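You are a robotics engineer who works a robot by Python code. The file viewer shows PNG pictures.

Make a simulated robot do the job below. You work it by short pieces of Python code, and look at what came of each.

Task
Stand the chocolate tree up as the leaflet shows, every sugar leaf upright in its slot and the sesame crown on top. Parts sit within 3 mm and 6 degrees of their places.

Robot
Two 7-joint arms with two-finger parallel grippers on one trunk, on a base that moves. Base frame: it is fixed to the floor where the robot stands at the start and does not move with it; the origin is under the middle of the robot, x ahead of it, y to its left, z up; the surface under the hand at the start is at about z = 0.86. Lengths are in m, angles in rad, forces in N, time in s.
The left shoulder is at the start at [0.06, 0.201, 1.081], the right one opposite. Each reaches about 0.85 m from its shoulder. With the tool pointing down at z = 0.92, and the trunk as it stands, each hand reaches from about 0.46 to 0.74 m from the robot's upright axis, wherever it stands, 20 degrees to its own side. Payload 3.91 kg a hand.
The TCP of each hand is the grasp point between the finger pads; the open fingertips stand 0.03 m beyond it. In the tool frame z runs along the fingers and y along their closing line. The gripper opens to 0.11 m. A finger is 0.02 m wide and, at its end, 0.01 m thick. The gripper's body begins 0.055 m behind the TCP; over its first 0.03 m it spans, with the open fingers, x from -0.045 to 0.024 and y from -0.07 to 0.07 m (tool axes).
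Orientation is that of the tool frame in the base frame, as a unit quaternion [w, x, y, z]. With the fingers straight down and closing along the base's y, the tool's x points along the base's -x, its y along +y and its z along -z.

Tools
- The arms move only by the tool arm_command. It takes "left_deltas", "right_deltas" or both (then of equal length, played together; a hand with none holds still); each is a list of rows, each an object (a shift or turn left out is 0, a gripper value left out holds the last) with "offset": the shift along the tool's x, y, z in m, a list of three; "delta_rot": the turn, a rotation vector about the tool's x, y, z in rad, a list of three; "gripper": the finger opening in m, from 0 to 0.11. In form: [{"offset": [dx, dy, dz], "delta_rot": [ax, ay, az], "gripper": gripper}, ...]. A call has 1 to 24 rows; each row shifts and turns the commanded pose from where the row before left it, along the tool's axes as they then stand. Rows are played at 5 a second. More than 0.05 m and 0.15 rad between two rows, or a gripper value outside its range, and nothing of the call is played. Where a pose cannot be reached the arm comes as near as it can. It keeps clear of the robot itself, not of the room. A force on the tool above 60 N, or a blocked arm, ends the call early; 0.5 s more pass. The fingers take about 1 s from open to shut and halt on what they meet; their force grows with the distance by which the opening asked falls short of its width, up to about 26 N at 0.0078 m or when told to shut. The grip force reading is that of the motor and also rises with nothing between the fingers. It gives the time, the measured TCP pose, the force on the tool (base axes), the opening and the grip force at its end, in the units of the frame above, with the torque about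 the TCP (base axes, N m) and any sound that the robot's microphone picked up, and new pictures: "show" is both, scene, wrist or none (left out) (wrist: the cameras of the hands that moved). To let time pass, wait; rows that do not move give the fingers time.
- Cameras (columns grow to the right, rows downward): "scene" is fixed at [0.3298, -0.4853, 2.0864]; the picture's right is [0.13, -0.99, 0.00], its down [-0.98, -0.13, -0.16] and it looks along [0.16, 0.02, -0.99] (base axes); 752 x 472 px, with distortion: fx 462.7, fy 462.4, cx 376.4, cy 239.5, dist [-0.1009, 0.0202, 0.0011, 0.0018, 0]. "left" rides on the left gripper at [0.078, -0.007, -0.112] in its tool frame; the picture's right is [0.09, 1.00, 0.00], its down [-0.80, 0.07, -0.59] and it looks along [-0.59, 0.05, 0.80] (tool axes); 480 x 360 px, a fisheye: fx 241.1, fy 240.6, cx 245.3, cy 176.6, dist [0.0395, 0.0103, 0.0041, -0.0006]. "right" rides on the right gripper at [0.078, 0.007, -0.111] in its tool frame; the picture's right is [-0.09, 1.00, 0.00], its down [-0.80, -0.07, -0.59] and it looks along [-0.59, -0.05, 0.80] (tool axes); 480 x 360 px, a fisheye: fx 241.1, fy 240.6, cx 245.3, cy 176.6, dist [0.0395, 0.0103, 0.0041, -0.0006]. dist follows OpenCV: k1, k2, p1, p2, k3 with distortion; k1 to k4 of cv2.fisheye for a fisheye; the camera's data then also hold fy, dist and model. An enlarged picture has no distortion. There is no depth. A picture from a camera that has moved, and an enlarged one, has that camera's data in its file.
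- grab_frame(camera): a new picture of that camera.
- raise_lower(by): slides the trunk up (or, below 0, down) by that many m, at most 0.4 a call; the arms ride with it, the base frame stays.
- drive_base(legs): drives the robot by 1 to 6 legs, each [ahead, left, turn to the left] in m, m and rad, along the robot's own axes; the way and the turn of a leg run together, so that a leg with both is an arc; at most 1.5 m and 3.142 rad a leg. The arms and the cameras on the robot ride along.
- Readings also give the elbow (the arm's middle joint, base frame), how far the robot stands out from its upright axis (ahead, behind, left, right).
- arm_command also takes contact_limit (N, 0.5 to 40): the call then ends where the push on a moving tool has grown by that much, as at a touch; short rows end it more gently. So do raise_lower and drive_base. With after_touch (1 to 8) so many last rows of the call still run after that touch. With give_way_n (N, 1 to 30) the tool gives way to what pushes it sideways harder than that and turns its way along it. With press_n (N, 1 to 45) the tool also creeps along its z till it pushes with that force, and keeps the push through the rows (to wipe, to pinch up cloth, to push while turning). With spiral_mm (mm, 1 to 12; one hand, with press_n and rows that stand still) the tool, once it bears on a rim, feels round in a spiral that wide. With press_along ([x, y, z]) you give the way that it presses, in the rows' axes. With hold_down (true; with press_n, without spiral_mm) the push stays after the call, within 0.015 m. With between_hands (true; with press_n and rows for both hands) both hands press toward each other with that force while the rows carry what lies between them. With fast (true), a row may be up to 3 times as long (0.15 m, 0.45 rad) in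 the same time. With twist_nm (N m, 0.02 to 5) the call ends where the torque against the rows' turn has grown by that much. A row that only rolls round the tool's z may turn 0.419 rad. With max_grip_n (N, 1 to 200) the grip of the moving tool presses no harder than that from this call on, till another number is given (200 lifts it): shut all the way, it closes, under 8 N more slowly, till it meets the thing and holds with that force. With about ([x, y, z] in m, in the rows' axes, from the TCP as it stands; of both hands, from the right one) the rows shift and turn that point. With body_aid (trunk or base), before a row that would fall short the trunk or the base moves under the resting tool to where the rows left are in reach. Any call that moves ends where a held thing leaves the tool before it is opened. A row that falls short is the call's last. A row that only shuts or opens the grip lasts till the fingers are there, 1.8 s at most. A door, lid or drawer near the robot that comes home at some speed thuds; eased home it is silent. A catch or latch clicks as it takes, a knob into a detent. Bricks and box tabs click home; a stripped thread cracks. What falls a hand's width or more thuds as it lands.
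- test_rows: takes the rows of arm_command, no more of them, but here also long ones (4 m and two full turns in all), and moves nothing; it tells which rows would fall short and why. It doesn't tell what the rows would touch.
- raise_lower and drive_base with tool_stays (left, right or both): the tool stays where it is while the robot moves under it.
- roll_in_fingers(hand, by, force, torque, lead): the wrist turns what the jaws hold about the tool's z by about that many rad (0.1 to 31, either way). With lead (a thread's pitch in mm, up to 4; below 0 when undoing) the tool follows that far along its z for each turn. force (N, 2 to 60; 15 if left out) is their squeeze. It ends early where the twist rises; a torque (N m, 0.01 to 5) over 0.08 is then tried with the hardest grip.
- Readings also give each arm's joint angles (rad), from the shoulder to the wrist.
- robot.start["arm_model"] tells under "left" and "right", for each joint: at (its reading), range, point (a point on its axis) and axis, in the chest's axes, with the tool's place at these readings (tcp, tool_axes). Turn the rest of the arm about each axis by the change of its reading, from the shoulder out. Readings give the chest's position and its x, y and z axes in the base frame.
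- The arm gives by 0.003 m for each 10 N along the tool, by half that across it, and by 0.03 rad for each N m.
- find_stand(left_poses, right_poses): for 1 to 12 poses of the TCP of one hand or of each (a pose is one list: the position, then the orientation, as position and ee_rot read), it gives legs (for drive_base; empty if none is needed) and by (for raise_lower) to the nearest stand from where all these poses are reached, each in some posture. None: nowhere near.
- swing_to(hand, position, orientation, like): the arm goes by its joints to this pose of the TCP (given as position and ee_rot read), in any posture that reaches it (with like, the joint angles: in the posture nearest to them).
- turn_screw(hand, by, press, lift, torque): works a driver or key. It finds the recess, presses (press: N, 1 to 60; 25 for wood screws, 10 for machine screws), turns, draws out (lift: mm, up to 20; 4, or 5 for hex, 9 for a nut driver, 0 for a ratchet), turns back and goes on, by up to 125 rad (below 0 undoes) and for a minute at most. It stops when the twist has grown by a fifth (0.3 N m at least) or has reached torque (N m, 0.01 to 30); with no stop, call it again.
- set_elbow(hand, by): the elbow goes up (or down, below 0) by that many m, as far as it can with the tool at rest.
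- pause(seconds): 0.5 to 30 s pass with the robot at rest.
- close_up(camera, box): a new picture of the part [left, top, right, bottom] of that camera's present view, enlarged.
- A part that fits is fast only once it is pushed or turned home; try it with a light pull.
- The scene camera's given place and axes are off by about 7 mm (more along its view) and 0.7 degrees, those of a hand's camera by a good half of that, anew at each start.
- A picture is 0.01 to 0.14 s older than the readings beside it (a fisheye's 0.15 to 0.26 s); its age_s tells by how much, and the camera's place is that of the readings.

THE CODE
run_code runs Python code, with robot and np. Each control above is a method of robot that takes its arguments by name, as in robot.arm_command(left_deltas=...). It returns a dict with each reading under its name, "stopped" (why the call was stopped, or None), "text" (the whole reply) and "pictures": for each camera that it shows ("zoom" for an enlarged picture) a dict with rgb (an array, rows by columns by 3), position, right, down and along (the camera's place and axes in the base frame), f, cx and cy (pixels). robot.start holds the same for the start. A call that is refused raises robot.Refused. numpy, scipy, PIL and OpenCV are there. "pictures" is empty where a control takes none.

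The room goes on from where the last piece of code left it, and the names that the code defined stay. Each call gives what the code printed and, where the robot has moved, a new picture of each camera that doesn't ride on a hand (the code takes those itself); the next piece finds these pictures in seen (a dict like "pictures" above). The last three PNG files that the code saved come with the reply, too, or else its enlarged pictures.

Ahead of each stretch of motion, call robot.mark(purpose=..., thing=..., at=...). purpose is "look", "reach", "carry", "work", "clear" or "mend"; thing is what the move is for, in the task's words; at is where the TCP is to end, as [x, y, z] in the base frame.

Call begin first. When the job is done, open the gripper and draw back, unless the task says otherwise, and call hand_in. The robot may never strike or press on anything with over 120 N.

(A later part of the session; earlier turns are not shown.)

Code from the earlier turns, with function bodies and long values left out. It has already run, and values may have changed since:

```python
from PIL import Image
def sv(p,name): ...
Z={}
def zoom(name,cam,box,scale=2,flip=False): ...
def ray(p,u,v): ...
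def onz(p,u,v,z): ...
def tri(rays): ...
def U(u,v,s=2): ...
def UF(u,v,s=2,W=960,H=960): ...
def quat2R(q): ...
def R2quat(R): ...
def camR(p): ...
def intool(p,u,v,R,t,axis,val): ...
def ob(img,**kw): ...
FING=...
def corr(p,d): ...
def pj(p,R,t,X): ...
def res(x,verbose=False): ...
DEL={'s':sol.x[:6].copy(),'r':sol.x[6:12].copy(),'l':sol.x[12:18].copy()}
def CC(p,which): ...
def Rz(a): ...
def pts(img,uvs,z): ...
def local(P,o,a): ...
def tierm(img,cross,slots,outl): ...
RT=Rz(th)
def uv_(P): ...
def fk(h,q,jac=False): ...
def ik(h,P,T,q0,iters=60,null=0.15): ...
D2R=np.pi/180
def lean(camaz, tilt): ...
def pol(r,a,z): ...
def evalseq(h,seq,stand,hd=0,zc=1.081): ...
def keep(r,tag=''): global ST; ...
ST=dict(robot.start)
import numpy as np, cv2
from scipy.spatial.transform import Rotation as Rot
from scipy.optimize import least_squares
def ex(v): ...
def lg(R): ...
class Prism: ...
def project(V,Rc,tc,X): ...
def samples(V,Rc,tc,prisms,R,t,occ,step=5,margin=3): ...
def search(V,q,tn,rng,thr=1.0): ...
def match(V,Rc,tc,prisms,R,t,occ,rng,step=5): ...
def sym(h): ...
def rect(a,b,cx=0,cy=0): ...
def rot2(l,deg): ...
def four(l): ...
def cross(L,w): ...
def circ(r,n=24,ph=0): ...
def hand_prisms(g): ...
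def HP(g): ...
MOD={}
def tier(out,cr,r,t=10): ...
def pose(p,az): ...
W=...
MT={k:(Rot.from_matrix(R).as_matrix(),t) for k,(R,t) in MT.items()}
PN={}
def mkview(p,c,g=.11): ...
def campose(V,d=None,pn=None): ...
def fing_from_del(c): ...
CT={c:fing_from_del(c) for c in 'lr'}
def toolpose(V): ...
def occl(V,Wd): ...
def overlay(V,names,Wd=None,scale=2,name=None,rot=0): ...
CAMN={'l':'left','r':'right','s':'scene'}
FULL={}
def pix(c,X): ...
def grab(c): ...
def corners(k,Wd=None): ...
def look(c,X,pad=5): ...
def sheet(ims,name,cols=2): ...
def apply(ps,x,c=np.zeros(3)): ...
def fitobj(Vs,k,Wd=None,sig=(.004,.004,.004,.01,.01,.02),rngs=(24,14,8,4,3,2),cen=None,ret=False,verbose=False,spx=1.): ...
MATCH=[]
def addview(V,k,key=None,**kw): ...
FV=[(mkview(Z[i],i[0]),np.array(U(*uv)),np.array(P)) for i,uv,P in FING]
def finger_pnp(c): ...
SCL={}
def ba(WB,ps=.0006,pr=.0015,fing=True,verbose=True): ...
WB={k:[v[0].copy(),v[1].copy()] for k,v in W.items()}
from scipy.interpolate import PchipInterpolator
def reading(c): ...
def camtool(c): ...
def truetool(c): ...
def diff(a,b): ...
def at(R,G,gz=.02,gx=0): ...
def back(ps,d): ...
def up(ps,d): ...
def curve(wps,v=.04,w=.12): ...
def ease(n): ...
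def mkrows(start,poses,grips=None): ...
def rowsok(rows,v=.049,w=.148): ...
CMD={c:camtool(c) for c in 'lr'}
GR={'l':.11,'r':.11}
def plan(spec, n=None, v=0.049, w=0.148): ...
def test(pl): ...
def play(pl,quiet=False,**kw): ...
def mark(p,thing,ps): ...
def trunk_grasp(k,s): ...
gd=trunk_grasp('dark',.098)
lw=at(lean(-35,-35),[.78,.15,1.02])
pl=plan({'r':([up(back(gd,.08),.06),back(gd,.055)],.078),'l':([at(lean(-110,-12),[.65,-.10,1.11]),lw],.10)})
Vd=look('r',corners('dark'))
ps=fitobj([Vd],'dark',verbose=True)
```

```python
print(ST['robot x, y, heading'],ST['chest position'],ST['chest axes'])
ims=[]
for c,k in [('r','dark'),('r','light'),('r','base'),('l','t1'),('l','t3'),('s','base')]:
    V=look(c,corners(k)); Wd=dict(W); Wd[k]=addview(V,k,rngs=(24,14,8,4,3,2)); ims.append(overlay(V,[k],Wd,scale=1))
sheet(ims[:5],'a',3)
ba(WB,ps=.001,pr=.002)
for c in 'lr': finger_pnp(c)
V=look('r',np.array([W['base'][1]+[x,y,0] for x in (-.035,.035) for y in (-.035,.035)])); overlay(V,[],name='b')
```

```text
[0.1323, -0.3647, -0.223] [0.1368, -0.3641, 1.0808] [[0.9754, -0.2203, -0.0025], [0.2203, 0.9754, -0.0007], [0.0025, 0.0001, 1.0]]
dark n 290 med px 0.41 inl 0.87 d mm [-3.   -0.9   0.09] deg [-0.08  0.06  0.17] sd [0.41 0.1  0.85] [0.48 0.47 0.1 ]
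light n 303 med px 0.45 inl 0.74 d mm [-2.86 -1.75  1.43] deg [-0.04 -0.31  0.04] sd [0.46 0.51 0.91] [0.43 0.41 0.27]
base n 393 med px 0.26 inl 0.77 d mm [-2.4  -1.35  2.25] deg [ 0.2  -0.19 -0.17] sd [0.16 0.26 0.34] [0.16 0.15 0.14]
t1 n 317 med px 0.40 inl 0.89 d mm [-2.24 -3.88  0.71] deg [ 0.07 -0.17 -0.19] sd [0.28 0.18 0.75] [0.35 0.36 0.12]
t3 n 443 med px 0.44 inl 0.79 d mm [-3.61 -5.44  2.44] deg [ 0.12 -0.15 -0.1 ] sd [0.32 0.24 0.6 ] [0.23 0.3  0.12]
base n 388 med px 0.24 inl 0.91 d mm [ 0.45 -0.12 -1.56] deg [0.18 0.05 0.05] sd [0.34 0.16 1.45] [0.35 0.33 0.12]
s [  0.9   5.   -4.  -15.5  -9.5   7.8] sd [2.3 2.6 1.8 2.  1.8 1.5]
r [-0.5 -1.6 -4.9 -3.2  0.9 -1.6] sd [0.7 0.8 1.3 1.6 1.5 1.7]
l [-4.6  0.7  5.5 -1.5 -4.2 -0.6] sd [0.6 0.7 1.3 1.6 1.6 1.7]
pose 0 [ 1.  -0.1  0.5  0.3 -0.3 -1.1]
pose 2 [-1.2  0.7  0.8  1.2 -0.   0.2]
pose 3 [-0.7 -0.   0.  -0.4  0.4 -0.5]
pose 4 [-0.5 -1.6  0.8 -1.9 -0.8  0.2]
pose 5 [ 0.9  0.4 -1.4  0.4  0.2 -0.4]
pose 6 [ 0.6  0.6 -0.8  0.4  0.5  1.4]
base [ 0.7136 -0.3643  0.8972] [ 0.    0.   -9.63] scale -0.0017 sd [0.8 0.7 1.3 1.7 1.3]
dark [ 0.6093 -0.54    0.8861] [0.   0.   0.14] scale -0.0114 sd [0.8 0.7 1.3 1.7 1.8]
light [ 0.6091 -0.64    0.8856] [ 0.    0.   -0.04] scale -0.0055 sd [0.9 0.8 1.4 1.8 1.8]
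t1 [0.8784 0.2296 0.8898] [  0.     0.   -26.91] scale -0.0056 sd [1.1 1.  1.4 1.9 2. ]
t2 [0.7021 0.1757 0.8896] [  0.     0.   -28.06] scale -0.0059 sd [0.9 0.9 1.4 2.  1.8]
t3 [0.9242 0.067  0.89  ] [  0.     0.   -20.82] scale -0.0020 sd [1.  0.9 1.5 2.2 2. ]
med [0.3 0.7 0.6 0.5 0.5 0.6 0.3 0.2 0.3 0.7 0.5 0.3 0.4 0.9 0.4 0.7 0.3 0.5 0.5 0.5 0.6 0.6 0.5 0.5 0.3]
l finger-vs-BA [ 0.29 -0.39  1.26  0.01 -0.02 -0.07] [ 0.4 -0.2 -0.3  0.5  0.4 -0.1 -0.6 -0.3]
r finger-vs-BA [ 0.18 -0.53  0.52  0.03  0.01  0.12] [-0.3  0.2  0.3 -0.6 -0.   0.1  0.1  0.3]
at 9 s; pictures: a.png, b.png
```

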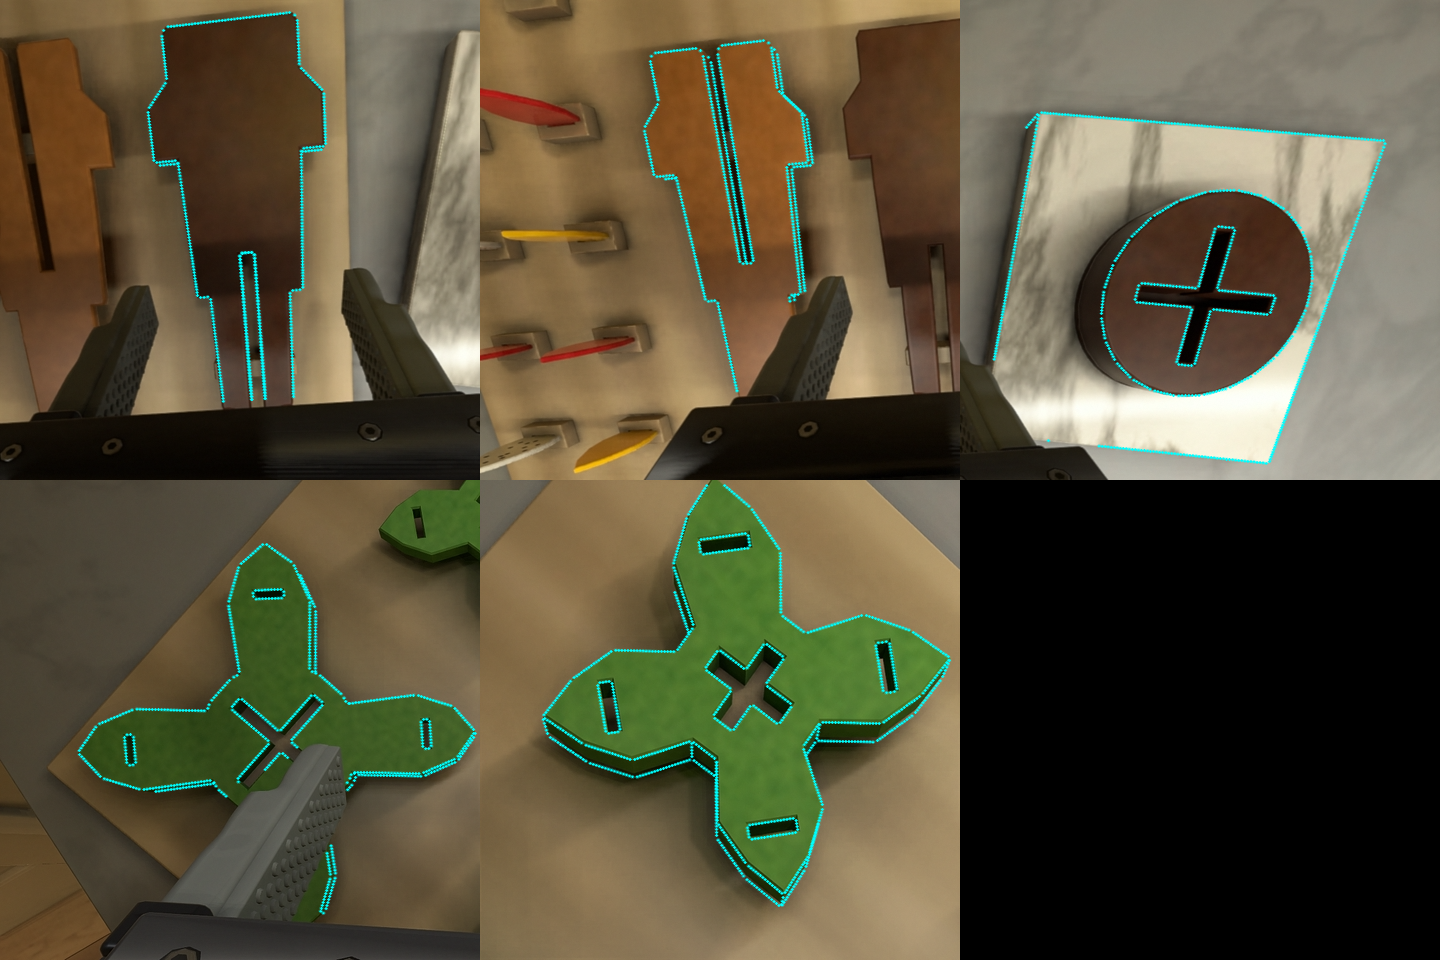

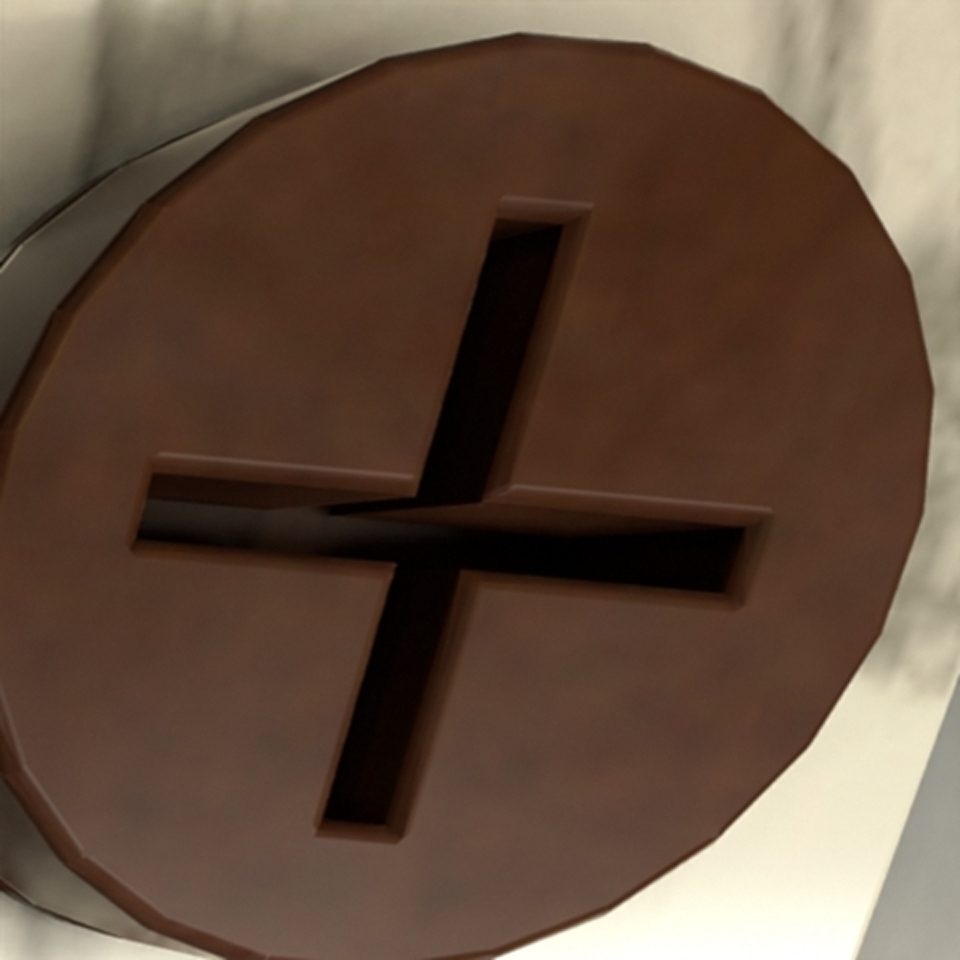

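```python
def search(V,q,tn,rng,thr=1.0):
    if 'g2' not in V: V['g2']=cv2.GaussianBlur(V['rgb'].astype(np.float32),(0,0),.7)
    n=np.stack([-tn[:,1],tn[:,0]],1); s=np.arange(-rng-1,rng+1.01,.5); prof=0
    for k in (-1.5,0,1.5):
        xy=(q[:,None,:]+s[None,:,None]*n[:,None,:]+k*tn[:,None,:]).astype(np.float32)
        prof=prof+cv2.remap(V['g2'],xy[...,0],xy[...,1],cv2.INTER_LINEAR,borderMode=cv2.BORDER_REPLICATE)/3
    g=np.linalg.norm(prof[:,2:]-prof[:,:-2],axis=2)*50/(prof.mean((1,2))[:,None]+25); s=s[1:-1]
    pk=np.zeros_like(g,bool); pk[:,1:-1]=(g[:,1:-1]>=g[:,:-2])&(g[:,1:-1]>g[:,2:])
    sc=np.where(pk&(g>thr),np.minimum(g,10)**.7*np.exp(-.5*(s/(rng*.7))**2),0); j=np.clip(sc.argmax(1),1,len(s)-2); i=np.arange(len(q))
    a,b,c=g[i,j-1],g[i,j],g[i,j+1]; d=s[j]+.5*np.clip(.5*(a-c)/np.minimum(a-2*b+c,-1e-6),-1,1)
    return q+d[:,None]*n,n,np.where(sc[i,j]>0,np.minimum(b/4,1),0)
def rematch(rngs=(5,3,2)):
    for j,m in enumerate(MATCH):
        V,k=m[:2]; mk=k.split('@')[0]; ps,M=fitobj([V],mk,Wd={mk:WB[k]},rngs=rngs,ret=True,sig=(.002,.002,.002,.004,.004,.004)); MATCH[j]=(V,k)+M[0][3:]
def scaled(k,s):
    MOD[k]=[Prism([l*1000*s for l in pr.loops],pr.z0*1000,pr.z1*1000,pr.edges,pr.R,pr.t*1000,pr.he) for pr in MOD[k]]
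side=[(0,28),(2.3,30.1),(21.3,30.1),(32.3,40.4),(55.2,40.4),(55.2,29.1),(120.4,26.5),(120.4,20.1),(181,18.6),(181,13.1),(209.5,13.1),(213.4,11)]
MOD['dark']=[Prism([sym(side+[(213.4,5.3),(210.3,3.65),(100.2,3.65)])],-2.5,2.5,'tb')]
MOD['light']=[Prism([sym([(102,3.65),(2.5,3.65),(0,5.3)]+side)],-2.5,2.5,'tb')]
for k in ['dark','light','t1','t2','t3']: scaled(k,.996)
rematch(); ba(WB,ps=.001,pr=.002)
# per-edge residuals of the outlines (outward positive, mm)
def edge_res(k,pr=0):
    mk=k.split('@')[0]; out=[]
    for li,l in enumerate(MOD[mk][pr].loops):
        area=np.sum(l[:,0]*np.roll(l[:,1],-1)-l[:,1]*np.roll(l[:,0],-1))
        for i in range(len(l)):
            a,b=l[i],l[(i+1)%len(l)]; d=(b-a)/np.linalg.norm(b-a); no=np.array([d[1],-d[0],0])*np.sign(area); vals=[]
            for V,kk,P,e,n,w in MATCH:
                if kk!=k: continue
                sel=(np.abs((P[:,:2]-a)@no[:2])<1e-6)&((P[:,:2]-a)@d>1e-5)&((P[:,:2]-b)@d<-1e-5)&(np.abs(P[:,2]-MOD[mk][pr].z1)<1e-6)
                if sel.sum()<2: continue
                Rc,tc=campose(V); R,t=WB[k]; Q=P[sel]; q=project(V,Rc,tc,Q@R.T+t); s=((project(V,Rc,tc,(Q+no*1e-3)@R.T+t)-q)*n[sel]).sum(1)
                vals.append(np.median(((e[sel]-q)*n[sel]).sum(1)/s))
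            if len(vals)>1: out.append(((a*1000).round(1).tolist(),(b*1000).round(1).tolist(),round(float(np.median(vals)),2),round(float(np.std(vals)),2),len(vals)))
    return out
for k in ['dark','light']:
    print(k); [print(x) for x in edge_res(k)]
```

```text
s [  1.3   5.2  -2.2 -15.4 -10.1   8.1] sd [2.3 2.6 1.8 2.  1.8 1.5]
r [-0.3 -1.8 -4.7 -3.5  1.4 -1.5] sd [0.7 0.8 1.3 1.6 1.5 1.7]
l [-4.2  0.7  5.5 -1.6 -4.5 -0.4] sd [0.6 0.7 1.3 1.6 1.6 1.7]
pose 0 [ 0.9  0.1  0.5  0.3 -0.3 -1.1]
pose 2 [-1.1  0.6  0.7  1.1 -0.2 -0.2]
pose 3 [-0.5 -0.1  0.  -0.6  0.4 -0.4]
pose 4 [-0.4 -1.3  0.5 -1.5 -0.7  0.6]
pose 5 [ 0.7  0.6 -1.1  0.4  0.3 -0.3]
pose 6 [ 0.5  0.3 -0.7  0.2  0.7  1.2]
base [ 0.7132 -0.364   0.8978] [ 0.    0.   -9.65] scale -0.0037 sd [0.8 0.7 1.3 1.7 1.3]
dark [ 0.6091 -0.5395  0.8869] [0.   0.   0.14] scale -0.0078 sd [0.8 0.7 1.3 1.7 1.8]
light [ 0.6089 -0.6394  0.8862] [0.   0.   0.04] scale -0.0031 sd [0.9 0.8 1.4 1.8 1.8]
t1 [0.8779 0.2287 0.8904] [  0.     0.   -26.94] scale -0.0036 sd [1.1 1.  1.4 1.9 2. ]
t2 [0.7019 0.1751 0.8902] [  0.     0.   -28.07] scale -0.0033 sd [0.9 0.9 1.4 2.  1.8]
t3 [0.9235 0.0665 0.8906] [  0.     0.   -20.83] scale -0.0003 sd [1.  0.9 1.5 2.2 2. ]
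med [0.3 0.6 0.7 0.4 0.5 0.5 0.2 0.2 0.3 0.5 0.4 0.3 0.5 0.4 0.4 0.7 0.3 0.5 0.6 0.5 0.5 0.5 0.4 0.6 0.3]
dark
([2.3, 30.0], [21.2, 30.0], -0.44, 0.45, 5)
([21.2, 30.0], [32.2, 40.2], -0.11, 0.21, 5)
([32.2, 40.2], [55.0, 40.2], -0.81, 0.51, 5)
([55.0, 40.2], [55.0, 29.0], -1.1, 0.7, 5)
([55.0, 29.0], [119.9, 26.4], -0.24, 0.12, 5)
([119.9, 20.0], [180.3, 18.5], -0.48, 0.13, 4)
([180.3, 13.0], [208.7, 13.0], -0.19, 0.8, 2)
([209.5, 3.6], [99.8, 3.6], -0.06, 0.15, 4)
([99.8, -3.6], [209.5, -3.6], -0.27, 0.27, 4)
([208.7, -13.0], [180.3, -13.0], -0.36, 0.02, 2)
([180.3, -18.5], [119.9, -20.0], -0.37, 0.19, 3)
([119.9, -26.4], [55.0, -29.0], -0.08, 0.27, 5)
([55.0, -29.0], [55.0, -40.2], -0.89, 0.66, 5)
([55.0, -40.2], [32.2, -40.2], -0.87, 0.24, 5)
([32.2, -40.2], [21.2, -30.0], 0.28, 0.31, 5)
([21.2, -30.0], [2.3, -30.0], -0.6, 0.25, 5)
([0.0, -27.9], [0.0, 27.9], -0.19, 0.14, 5)
light
([101.6, 3.6], [2.5, 3.6], 0.1, 0.19, 5)
([0.0, 5.3], [0.0, 27.9], -0.33, 0.25, 5)
([2.3, 30.0], [21.2, 30.0], -0.04, 0.18, 5)
([21.2, 30.0], [32.2, 40.2], 0.17, 0.23, 5)
([32.2, 40.2], [55.0, 40.2], -0.29, 0.14, 5)
([55.0, 40.2], [55.0, 29.0], -0.66, 0.12, 5)
([55.0, 29.0], [119.9, 26.4], 0.15, 0.16, 5)
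([119.9, 20.0], [180.3, 18.5], -0.11, 0.38, 3)
([180.3, 13.0], [208.7, 13.0], -0.64, 0.39, 3)
([212.5, 11.0], [212.5, -11.0], -0.91, 0.16, 3)
([208.7, -13.0], [180.3, -13.0], -0.35, 0.25, 3)
([180.3, -18.5], [119.9, -20.0], 0.44, 0.3, 5)
([119.9, -26.4], [55.0, -29.0], 0.35, 0.35, 5)
([55.0, -29.0], [55.0, -40.2], -0.6, 0.1, 5)
([55.0, -40.2], [32.2, -40.2], -0.31, 0.24, 5)
([32.2, -40.2], [21.2, -30.0], -0.06, 0.26, 5)
([21.2, -30.0], [2.3, -30.0], 0.07, 0.27, 5)
([0.0, -27.9], [0.0, -5.3], -0.28, 0.21, 5)
([2.5, -3.6], [101.6, -3.6], 0.27, 0.24, 5)
at 9 s; pictures: none, as the robot has not moved
```

```python
side=[(0.2,27.7),(2.4,29.8),(21.2,29.8),(32.0,39.8),(54.4,39.8),(54.4,29.0),(119.6,26.4),(119.6,19.9),(179.8,18.4),(179.8,12.8),(208.2,12.8),(211.9,10.8)]
MOD['dark']=[Prism([sym(side+[(211.9,5.3),(209,3.65),(99.6,3.65)])],-2.5,2.5,'tb')]
MOD['light']=[Prism([sym([(101.4,3.6),(2.6,3.6),(0.2,5.3)]+side)],-2.5,2.5,'tb')]
MOD['base']=[Prism([rect(84.7,84.7)],-40.5,-24.5,'tv'),Prism([circ(47.8,24,0),cross(32.0,4.4)],-24.5,0,'t')]
for k in ['t1','t2']: scaled(k,.997)
rematch(); ba(WB,ps=.001,pr=.002,verbose=False); print(SCL)
for c in 'lr': finger_pnp(c)
for k in W: W[k]=[WB[k][0].copy(),WB[k][1].copy()]
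def cmd_for(c,des,tt=None):
    tt=tt or truetool(c); return [CMD[c][0]@tt[0].T@des[0], des[1]+CMD[c][1]-tt[1]]
FLAT=(.004,.004,.002,.002,.002,.02)
Vd=look('r',corners('dark')); W['dark']=fitobj([Vd],'dark',sig=FLAT,rngs=(8,4,3,2),verbose=True)
gd=trunk_grasp('dark',.098); tgt=cmd_for('r',gd); print(diff(tgt,CMD['r']))
r=play(plan({'r':([tgt],None)},n=4))
Vd=look('r',corners('dark')); W['dark']=fitobj([Vd],'dark',sig=FLAT,rngs=(14,8,4,3,2),verbose=True)
def inhand(c,k,tt=None):
    R,t=tt or truetool(c); return [R.T@W[k][0],R.T@(W[k][1]-t)]
print('off',diff(truetool('r'),trunk_grasp('dark',.098)))
overlay(Vd,['dark'],name='a')
```

```text
med [0.3 0.5 0.6 0.4 0.5 0.5 0.2 0.2 0.3 0.4 0.4 0.3 0.5 0.5 0.4 0.7 0.2 0.4 0.5 0.4 0.4 0.5 0.4 0.5 0.3]
{'base': np.float64(-0.0015898258070808013), 'dark': np.float64(-0.005938622363905021), 'light': np.float64(0.00017695352272093285), 't1': np.float64(-0.0025307061085687505), 't2': np.float64(-0.0018170092998298466), 't3': np.float64(-0.0010716325338083457)}
l finger-vs-BA [-0.09 -0.44  1.19  0.01 -0.01 -0.17] [ 0.3 -0.1 -0.3  0.6  0.4 -0.2 -0.6 -0.4]
r finger-vs-BA [-0.35 -0.18  0.23  0.02  0.    0.06] [-0.3  0.3  0.3 -0.6 -0.   0.   0.1  0.2]
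dark n 256 med px 0.33 inl 0.88 d mm [-0.19  0.04 -0.31] deg [-0.01 -0.    0.1 ] sd [0.29 0.09 0.57] [0.11 0.11 0.1 ]
[-25.37  -0.29 -46.22   0.19   0.3    0.05]
right t 10.0 pos [ 0.7116 -0.539   0.9045] err [-1.91  0.26  0.29 -0.04 -0.21  0.17] rd [ 1.47 -1.   -1.49] F [-0.1, 0.5, 0.0] M [0.02, -0.02, -0.01] g 0.0781 0.2 q [-0.106, 0.965, -0.211, 1.244, -0.171, 1.382, 0.087] chest z 1.0808
STOP None ["right joints allow a turn about the tool's z of: [3.665, -3.491]"]
dark n 183 med px 0.29 inl 0.95 d mm [-2.3   0.14 -0.67] deg [ 0.   -0.01 -0.04] sd [0.22 0.12 0.41] [0.11 0.11 0.12]
off [-0.06  0.02  2.2   0.15  0.09  0.14]
at 10 s; pictures: scene, a.png
```

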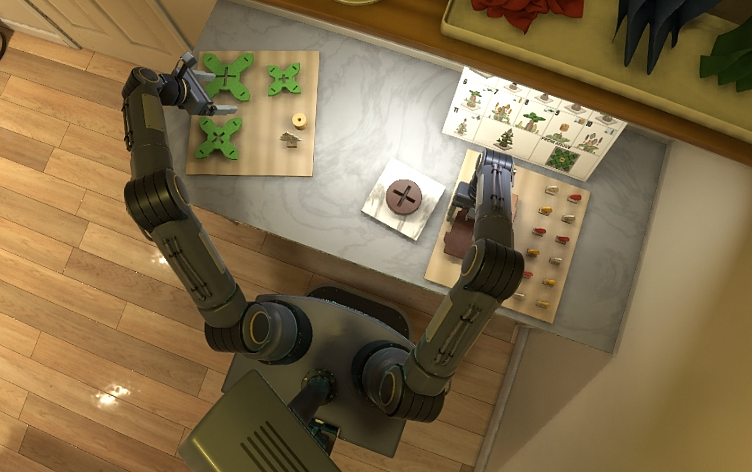

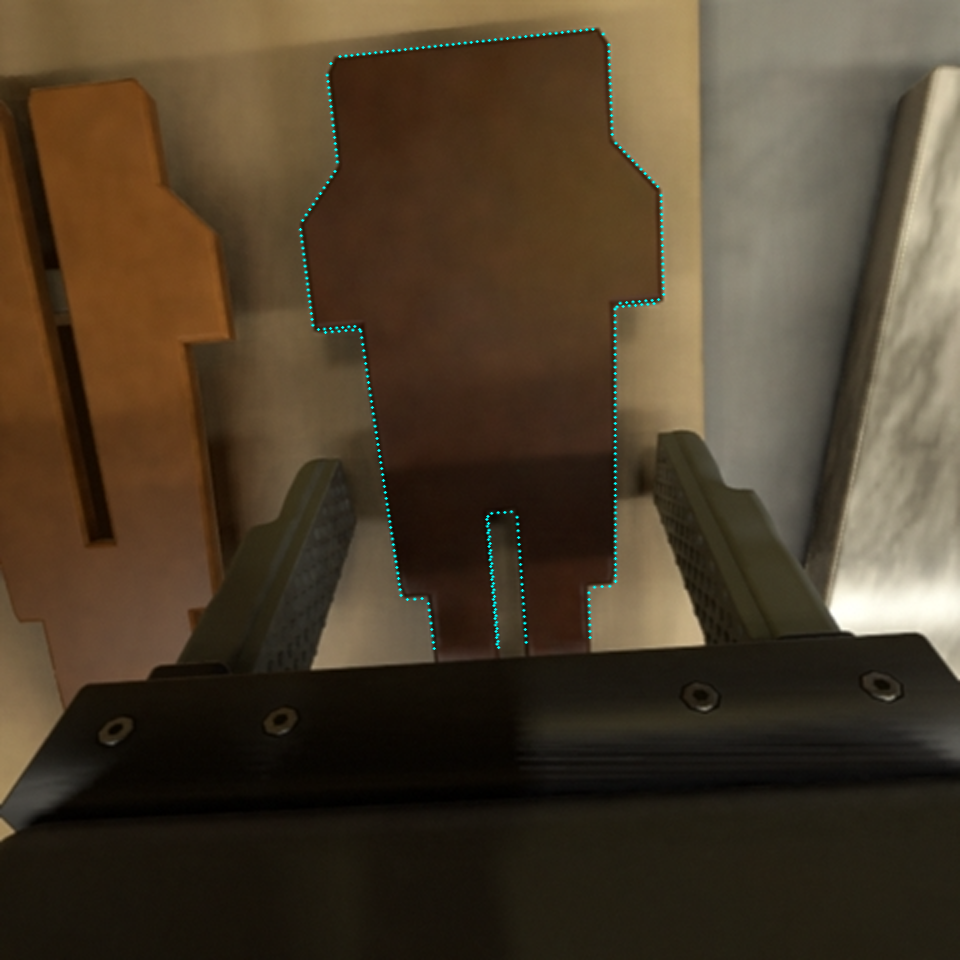

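```python
def grip(c,g,**kw):
    h=CAMN[c]; r=keep(robot.arm_command(**{h+'_deltas':[{'gripper':float(g)}]},**kw)); GR[c]=g; grab(c)
    print('grip',r['time_s'],r[h+'_grip_width'],r[h+'_grasp_force'],r[h+'_ft_force'],r['stopped']); return r
grip('r',0,max_grip_n=20)
Vd=look('r',corners('dark')); W['dark']=fitobj([Vd],'dark',sig=(.003,.003,.003,.01,.01,.02),rngs=(14,8,4,3,2),verbose=True)
H=inhand('r','dark'); print(H[1],lg(H[0]@(lean(180,-25).T).T)/D2R)
overlay(Vd,['dark'],name='a')
def stand(az,p):
    # trunk upright, its face normal (local z) toward azimuth az
    n=np.array([np.cos(az*D2R),np.sin(az*D2R),0]); x=np.array([0,0,1.]); return [np.array([x,np.cross(n,x),n]).T,np.array(p,float)]
def tool_for(ps,H): R=ps[0]@H[0].T; return [R,ps[1]-R@H[1]]
psi=lg(W['base'][0])[2]/D2R; B=W['base'][1].copy(); print(psi,B)
hov=tool_for(stand(180+psi,B+[0,0,.012]),H)
p1=up(CMD['r'],.045); p2=at(lean(176,20),[.705,-.49,1.02],.02)
pl=plan({'r':([p1,p2,up(hov,.03),hov],None)},v=.04,w=.12); test(pl)
for ps in pl['r'][1]: print((ps[1]+ps[0]@H[1]).round(3),(ps[1]+ps[0]@(H[1]+H[0]@[.212,0,0])).round(3))
```

```text
grip 11.5 0.0536 17.2 [-0.8, -0.4, 0.0] None
dark n 163 med px 0.41 inl 0.91 d mm [-0.75 -0.57 -2.42] deg [ 0.08 -0.09 -0.13] sd [0.25 0.13 0.73] [0.47 0.42 0.12]
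[0.0881 0.     0.065 ] [-0.1645 -0.326   0.1355]
-9.66527789859557 [ 0.713  -0.3637  0.8981]
25 rows: every row is in reach
[ 0.606 -0.539  0.889] [ 0.818 -0.54   0.889]
[ 0.606 -0.539  0.904] [ 0.818 -0.54   0.904]
[ 0.606 -0.539  0.924] [ 0.818 -0.54   0.924]
[ 0.606 -0.539  0.939] [ 0.818 -0.539  0.941]
[ 0.606 -0.536  0.949] [ 0.818 -0.537  0.96 ]
[ 0.607 -0.532  0.955] [ 0.817 -0.534  0.981]
[ 0.608 -0.526  0.958] [ 0.815 -0.53   1.003]
[ 0.611 -0.52   0.958] [ 0.812 -0.525  1.025]
[ 0.616 -0.512  0.957] [ 0.808 -0.52   1.046]
[ 0.622 -0.505  0.954] [ 0.802 -0.513  1.066]
[ 0.628 -0.497  0.952] [ 0.795 -0.507  1.082]
[ 0.635 -0.489  0.949] [ 0.789 -0.499  1.094]
[ 0.642 -0.48   0.946] [ 0.783 -0.491  1.104]
[ 0.65  -0.468  0.942] [ 0.776 -0.479  1.113]
[ 0.659 -0.452  0.94 ] [ 0.767 -0.463  1.122]
[ 0.67  -0.436  0.937] [ 0.757 -0.445  1.13 ]
[ 0.68  -0.418  0.936] [ 0.747 -0.426  1.137]
[ 0.69  -0.402  0.936] [ 0.737 -0.408  1.143]
[ 0.699 -0.387  0.937] [ 0.728 -0.391  1.147]
[ 0.706 -0.375  0.939] [ 0.72  -0.377  1.15 ]
[ 0.711 -0.367  0.94 ] [ 0.715 -0.367  1.152]
[ 0.713 -0.364  0.94 ] [ 0.713 -0.364  1.152]
[ 0.713 -0.364  0.929] [ 0.713 -0.364  1.141]
[ 0.713 -0.364  0.915] [ 0.713 -0.364  1.127]
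[ 0.713 -0.364  0.91 ] [ 0.713 -0.364  1.122]
at 12 s; pictures: scene, a.png
```

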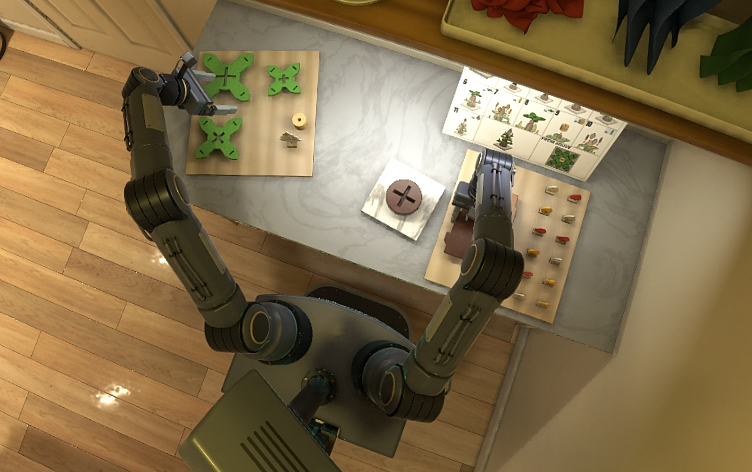

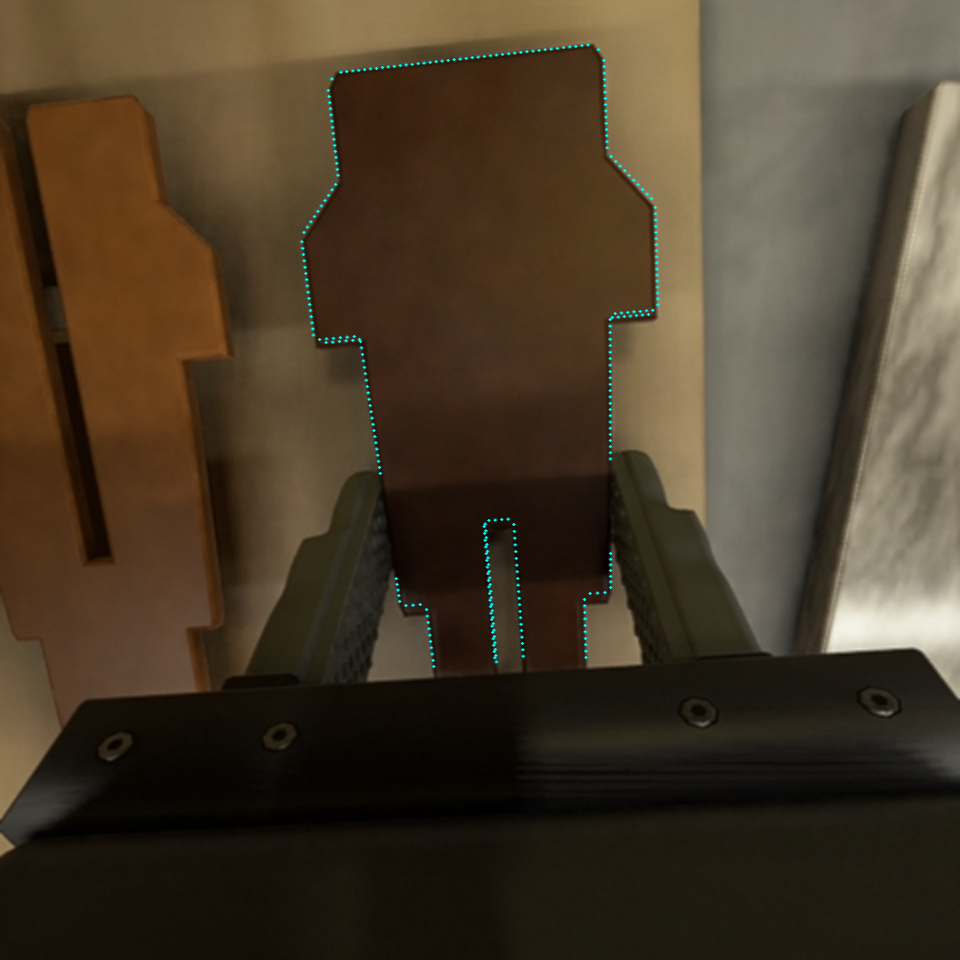

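```python
def tiles(c,ks,Wd=None,size=None,maxn=8,filt=None):
    Wd=Wd or W; size=size or (80 if c!='s' else 78); p=FULL[c]; V=mkview(p,c,ST[CAMN[c]+'_grip_width'] if c!='s' else 0); Rc,tc=campose(V); oc=occl(V,Wd); X=[]
    for k in ks:
        P=np.array([Wd[k][0]@(a+f*(b-a))+Wd[k][1] for pr in MOD[k] for a,b in pr.segs() for f in np.linspace(0,1,max(2,int(np.linalg.norm(b-a)/.004)))])
        vis=((P-tc)@Rc[:,2])>.02
        if filt is not None: vis&=filt(P)
        for prs,Ro,to in oc:
            for pr in prs: vis&=~pr.hit((tc-to)@Ro,(P-to)@Ro)
        X.append(P[vis])
    X=np.vstack(X)
    if not len(X): return []
    q=pix(c,X); Hh,Ww=p['rgb'].shape[:2]; q=q[(q[:,0]>1)&(q[:,0]<Ww-1)&(q[:,1]>1)&(q[:,1]<Hh-1)]
    if not len(q): return []
    lo=np.maximum(q.min(0)-4,0); hi=np.minimum(q.max(0)+4,[Ww,Hh]); sz=np.array([size*(1.6 if c=='s' else 1),size])
    while np.prod(np.ceil((hi-lo)/sz))>maxn: sz=sz*1.1
    n=np.ceil((hi-lo)/sz).astype(int); st=(hi-lo)/n; out=[]
    for i in range(n[0]):
        for j in range(n[1]):
            a=lo+st*[i,j]; b=a+st
            if ((q>a)&(q<b)).all(1).sum()<4: continue
            m=(a+b)/2; hs=np.maximum(st/2,sz*.33); a=np.maximum(m-hs,0); b=np.minimum(m+hs,[Ww,Hh])
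            out.append(mkview(robot.close_up(camera=CAMN[c],box=[int(a[0]),int(a[1]),int(np.ceil(b[0])),int(np.ceil(b[1]))])['pictures']['zoom'],c,V['gw']))
    return out
Vs=tiles('r',['dark']); print(len(Vs),[v['f'] for v in Vs])
W['dark']=fitobj(Vs,'dark',sig=(.003,.003,.003,.01,.01,.02),rngs=(20,12,8,5,3),verbose=True)
sheet([overlay(V,['dark'],scale=2) for V in Vs],'a',2)
print(inhand('r','dark')[1])
```

```text
6 [1128.6, 1450.3, 1551.9, 1146.7, 1464.1, 1559.7]
dark n 647 med px 0.79 inl 0.55 d mm [-0.09  0.09  0.25] deg [ 0.17 -0.29 -0.01] sd [0.07 0.03 0.29] [0.23 0.18 0.03]
[0.088  0.0001 0.0653]
at 12 s; pictures: none, as the robot has not moved
```

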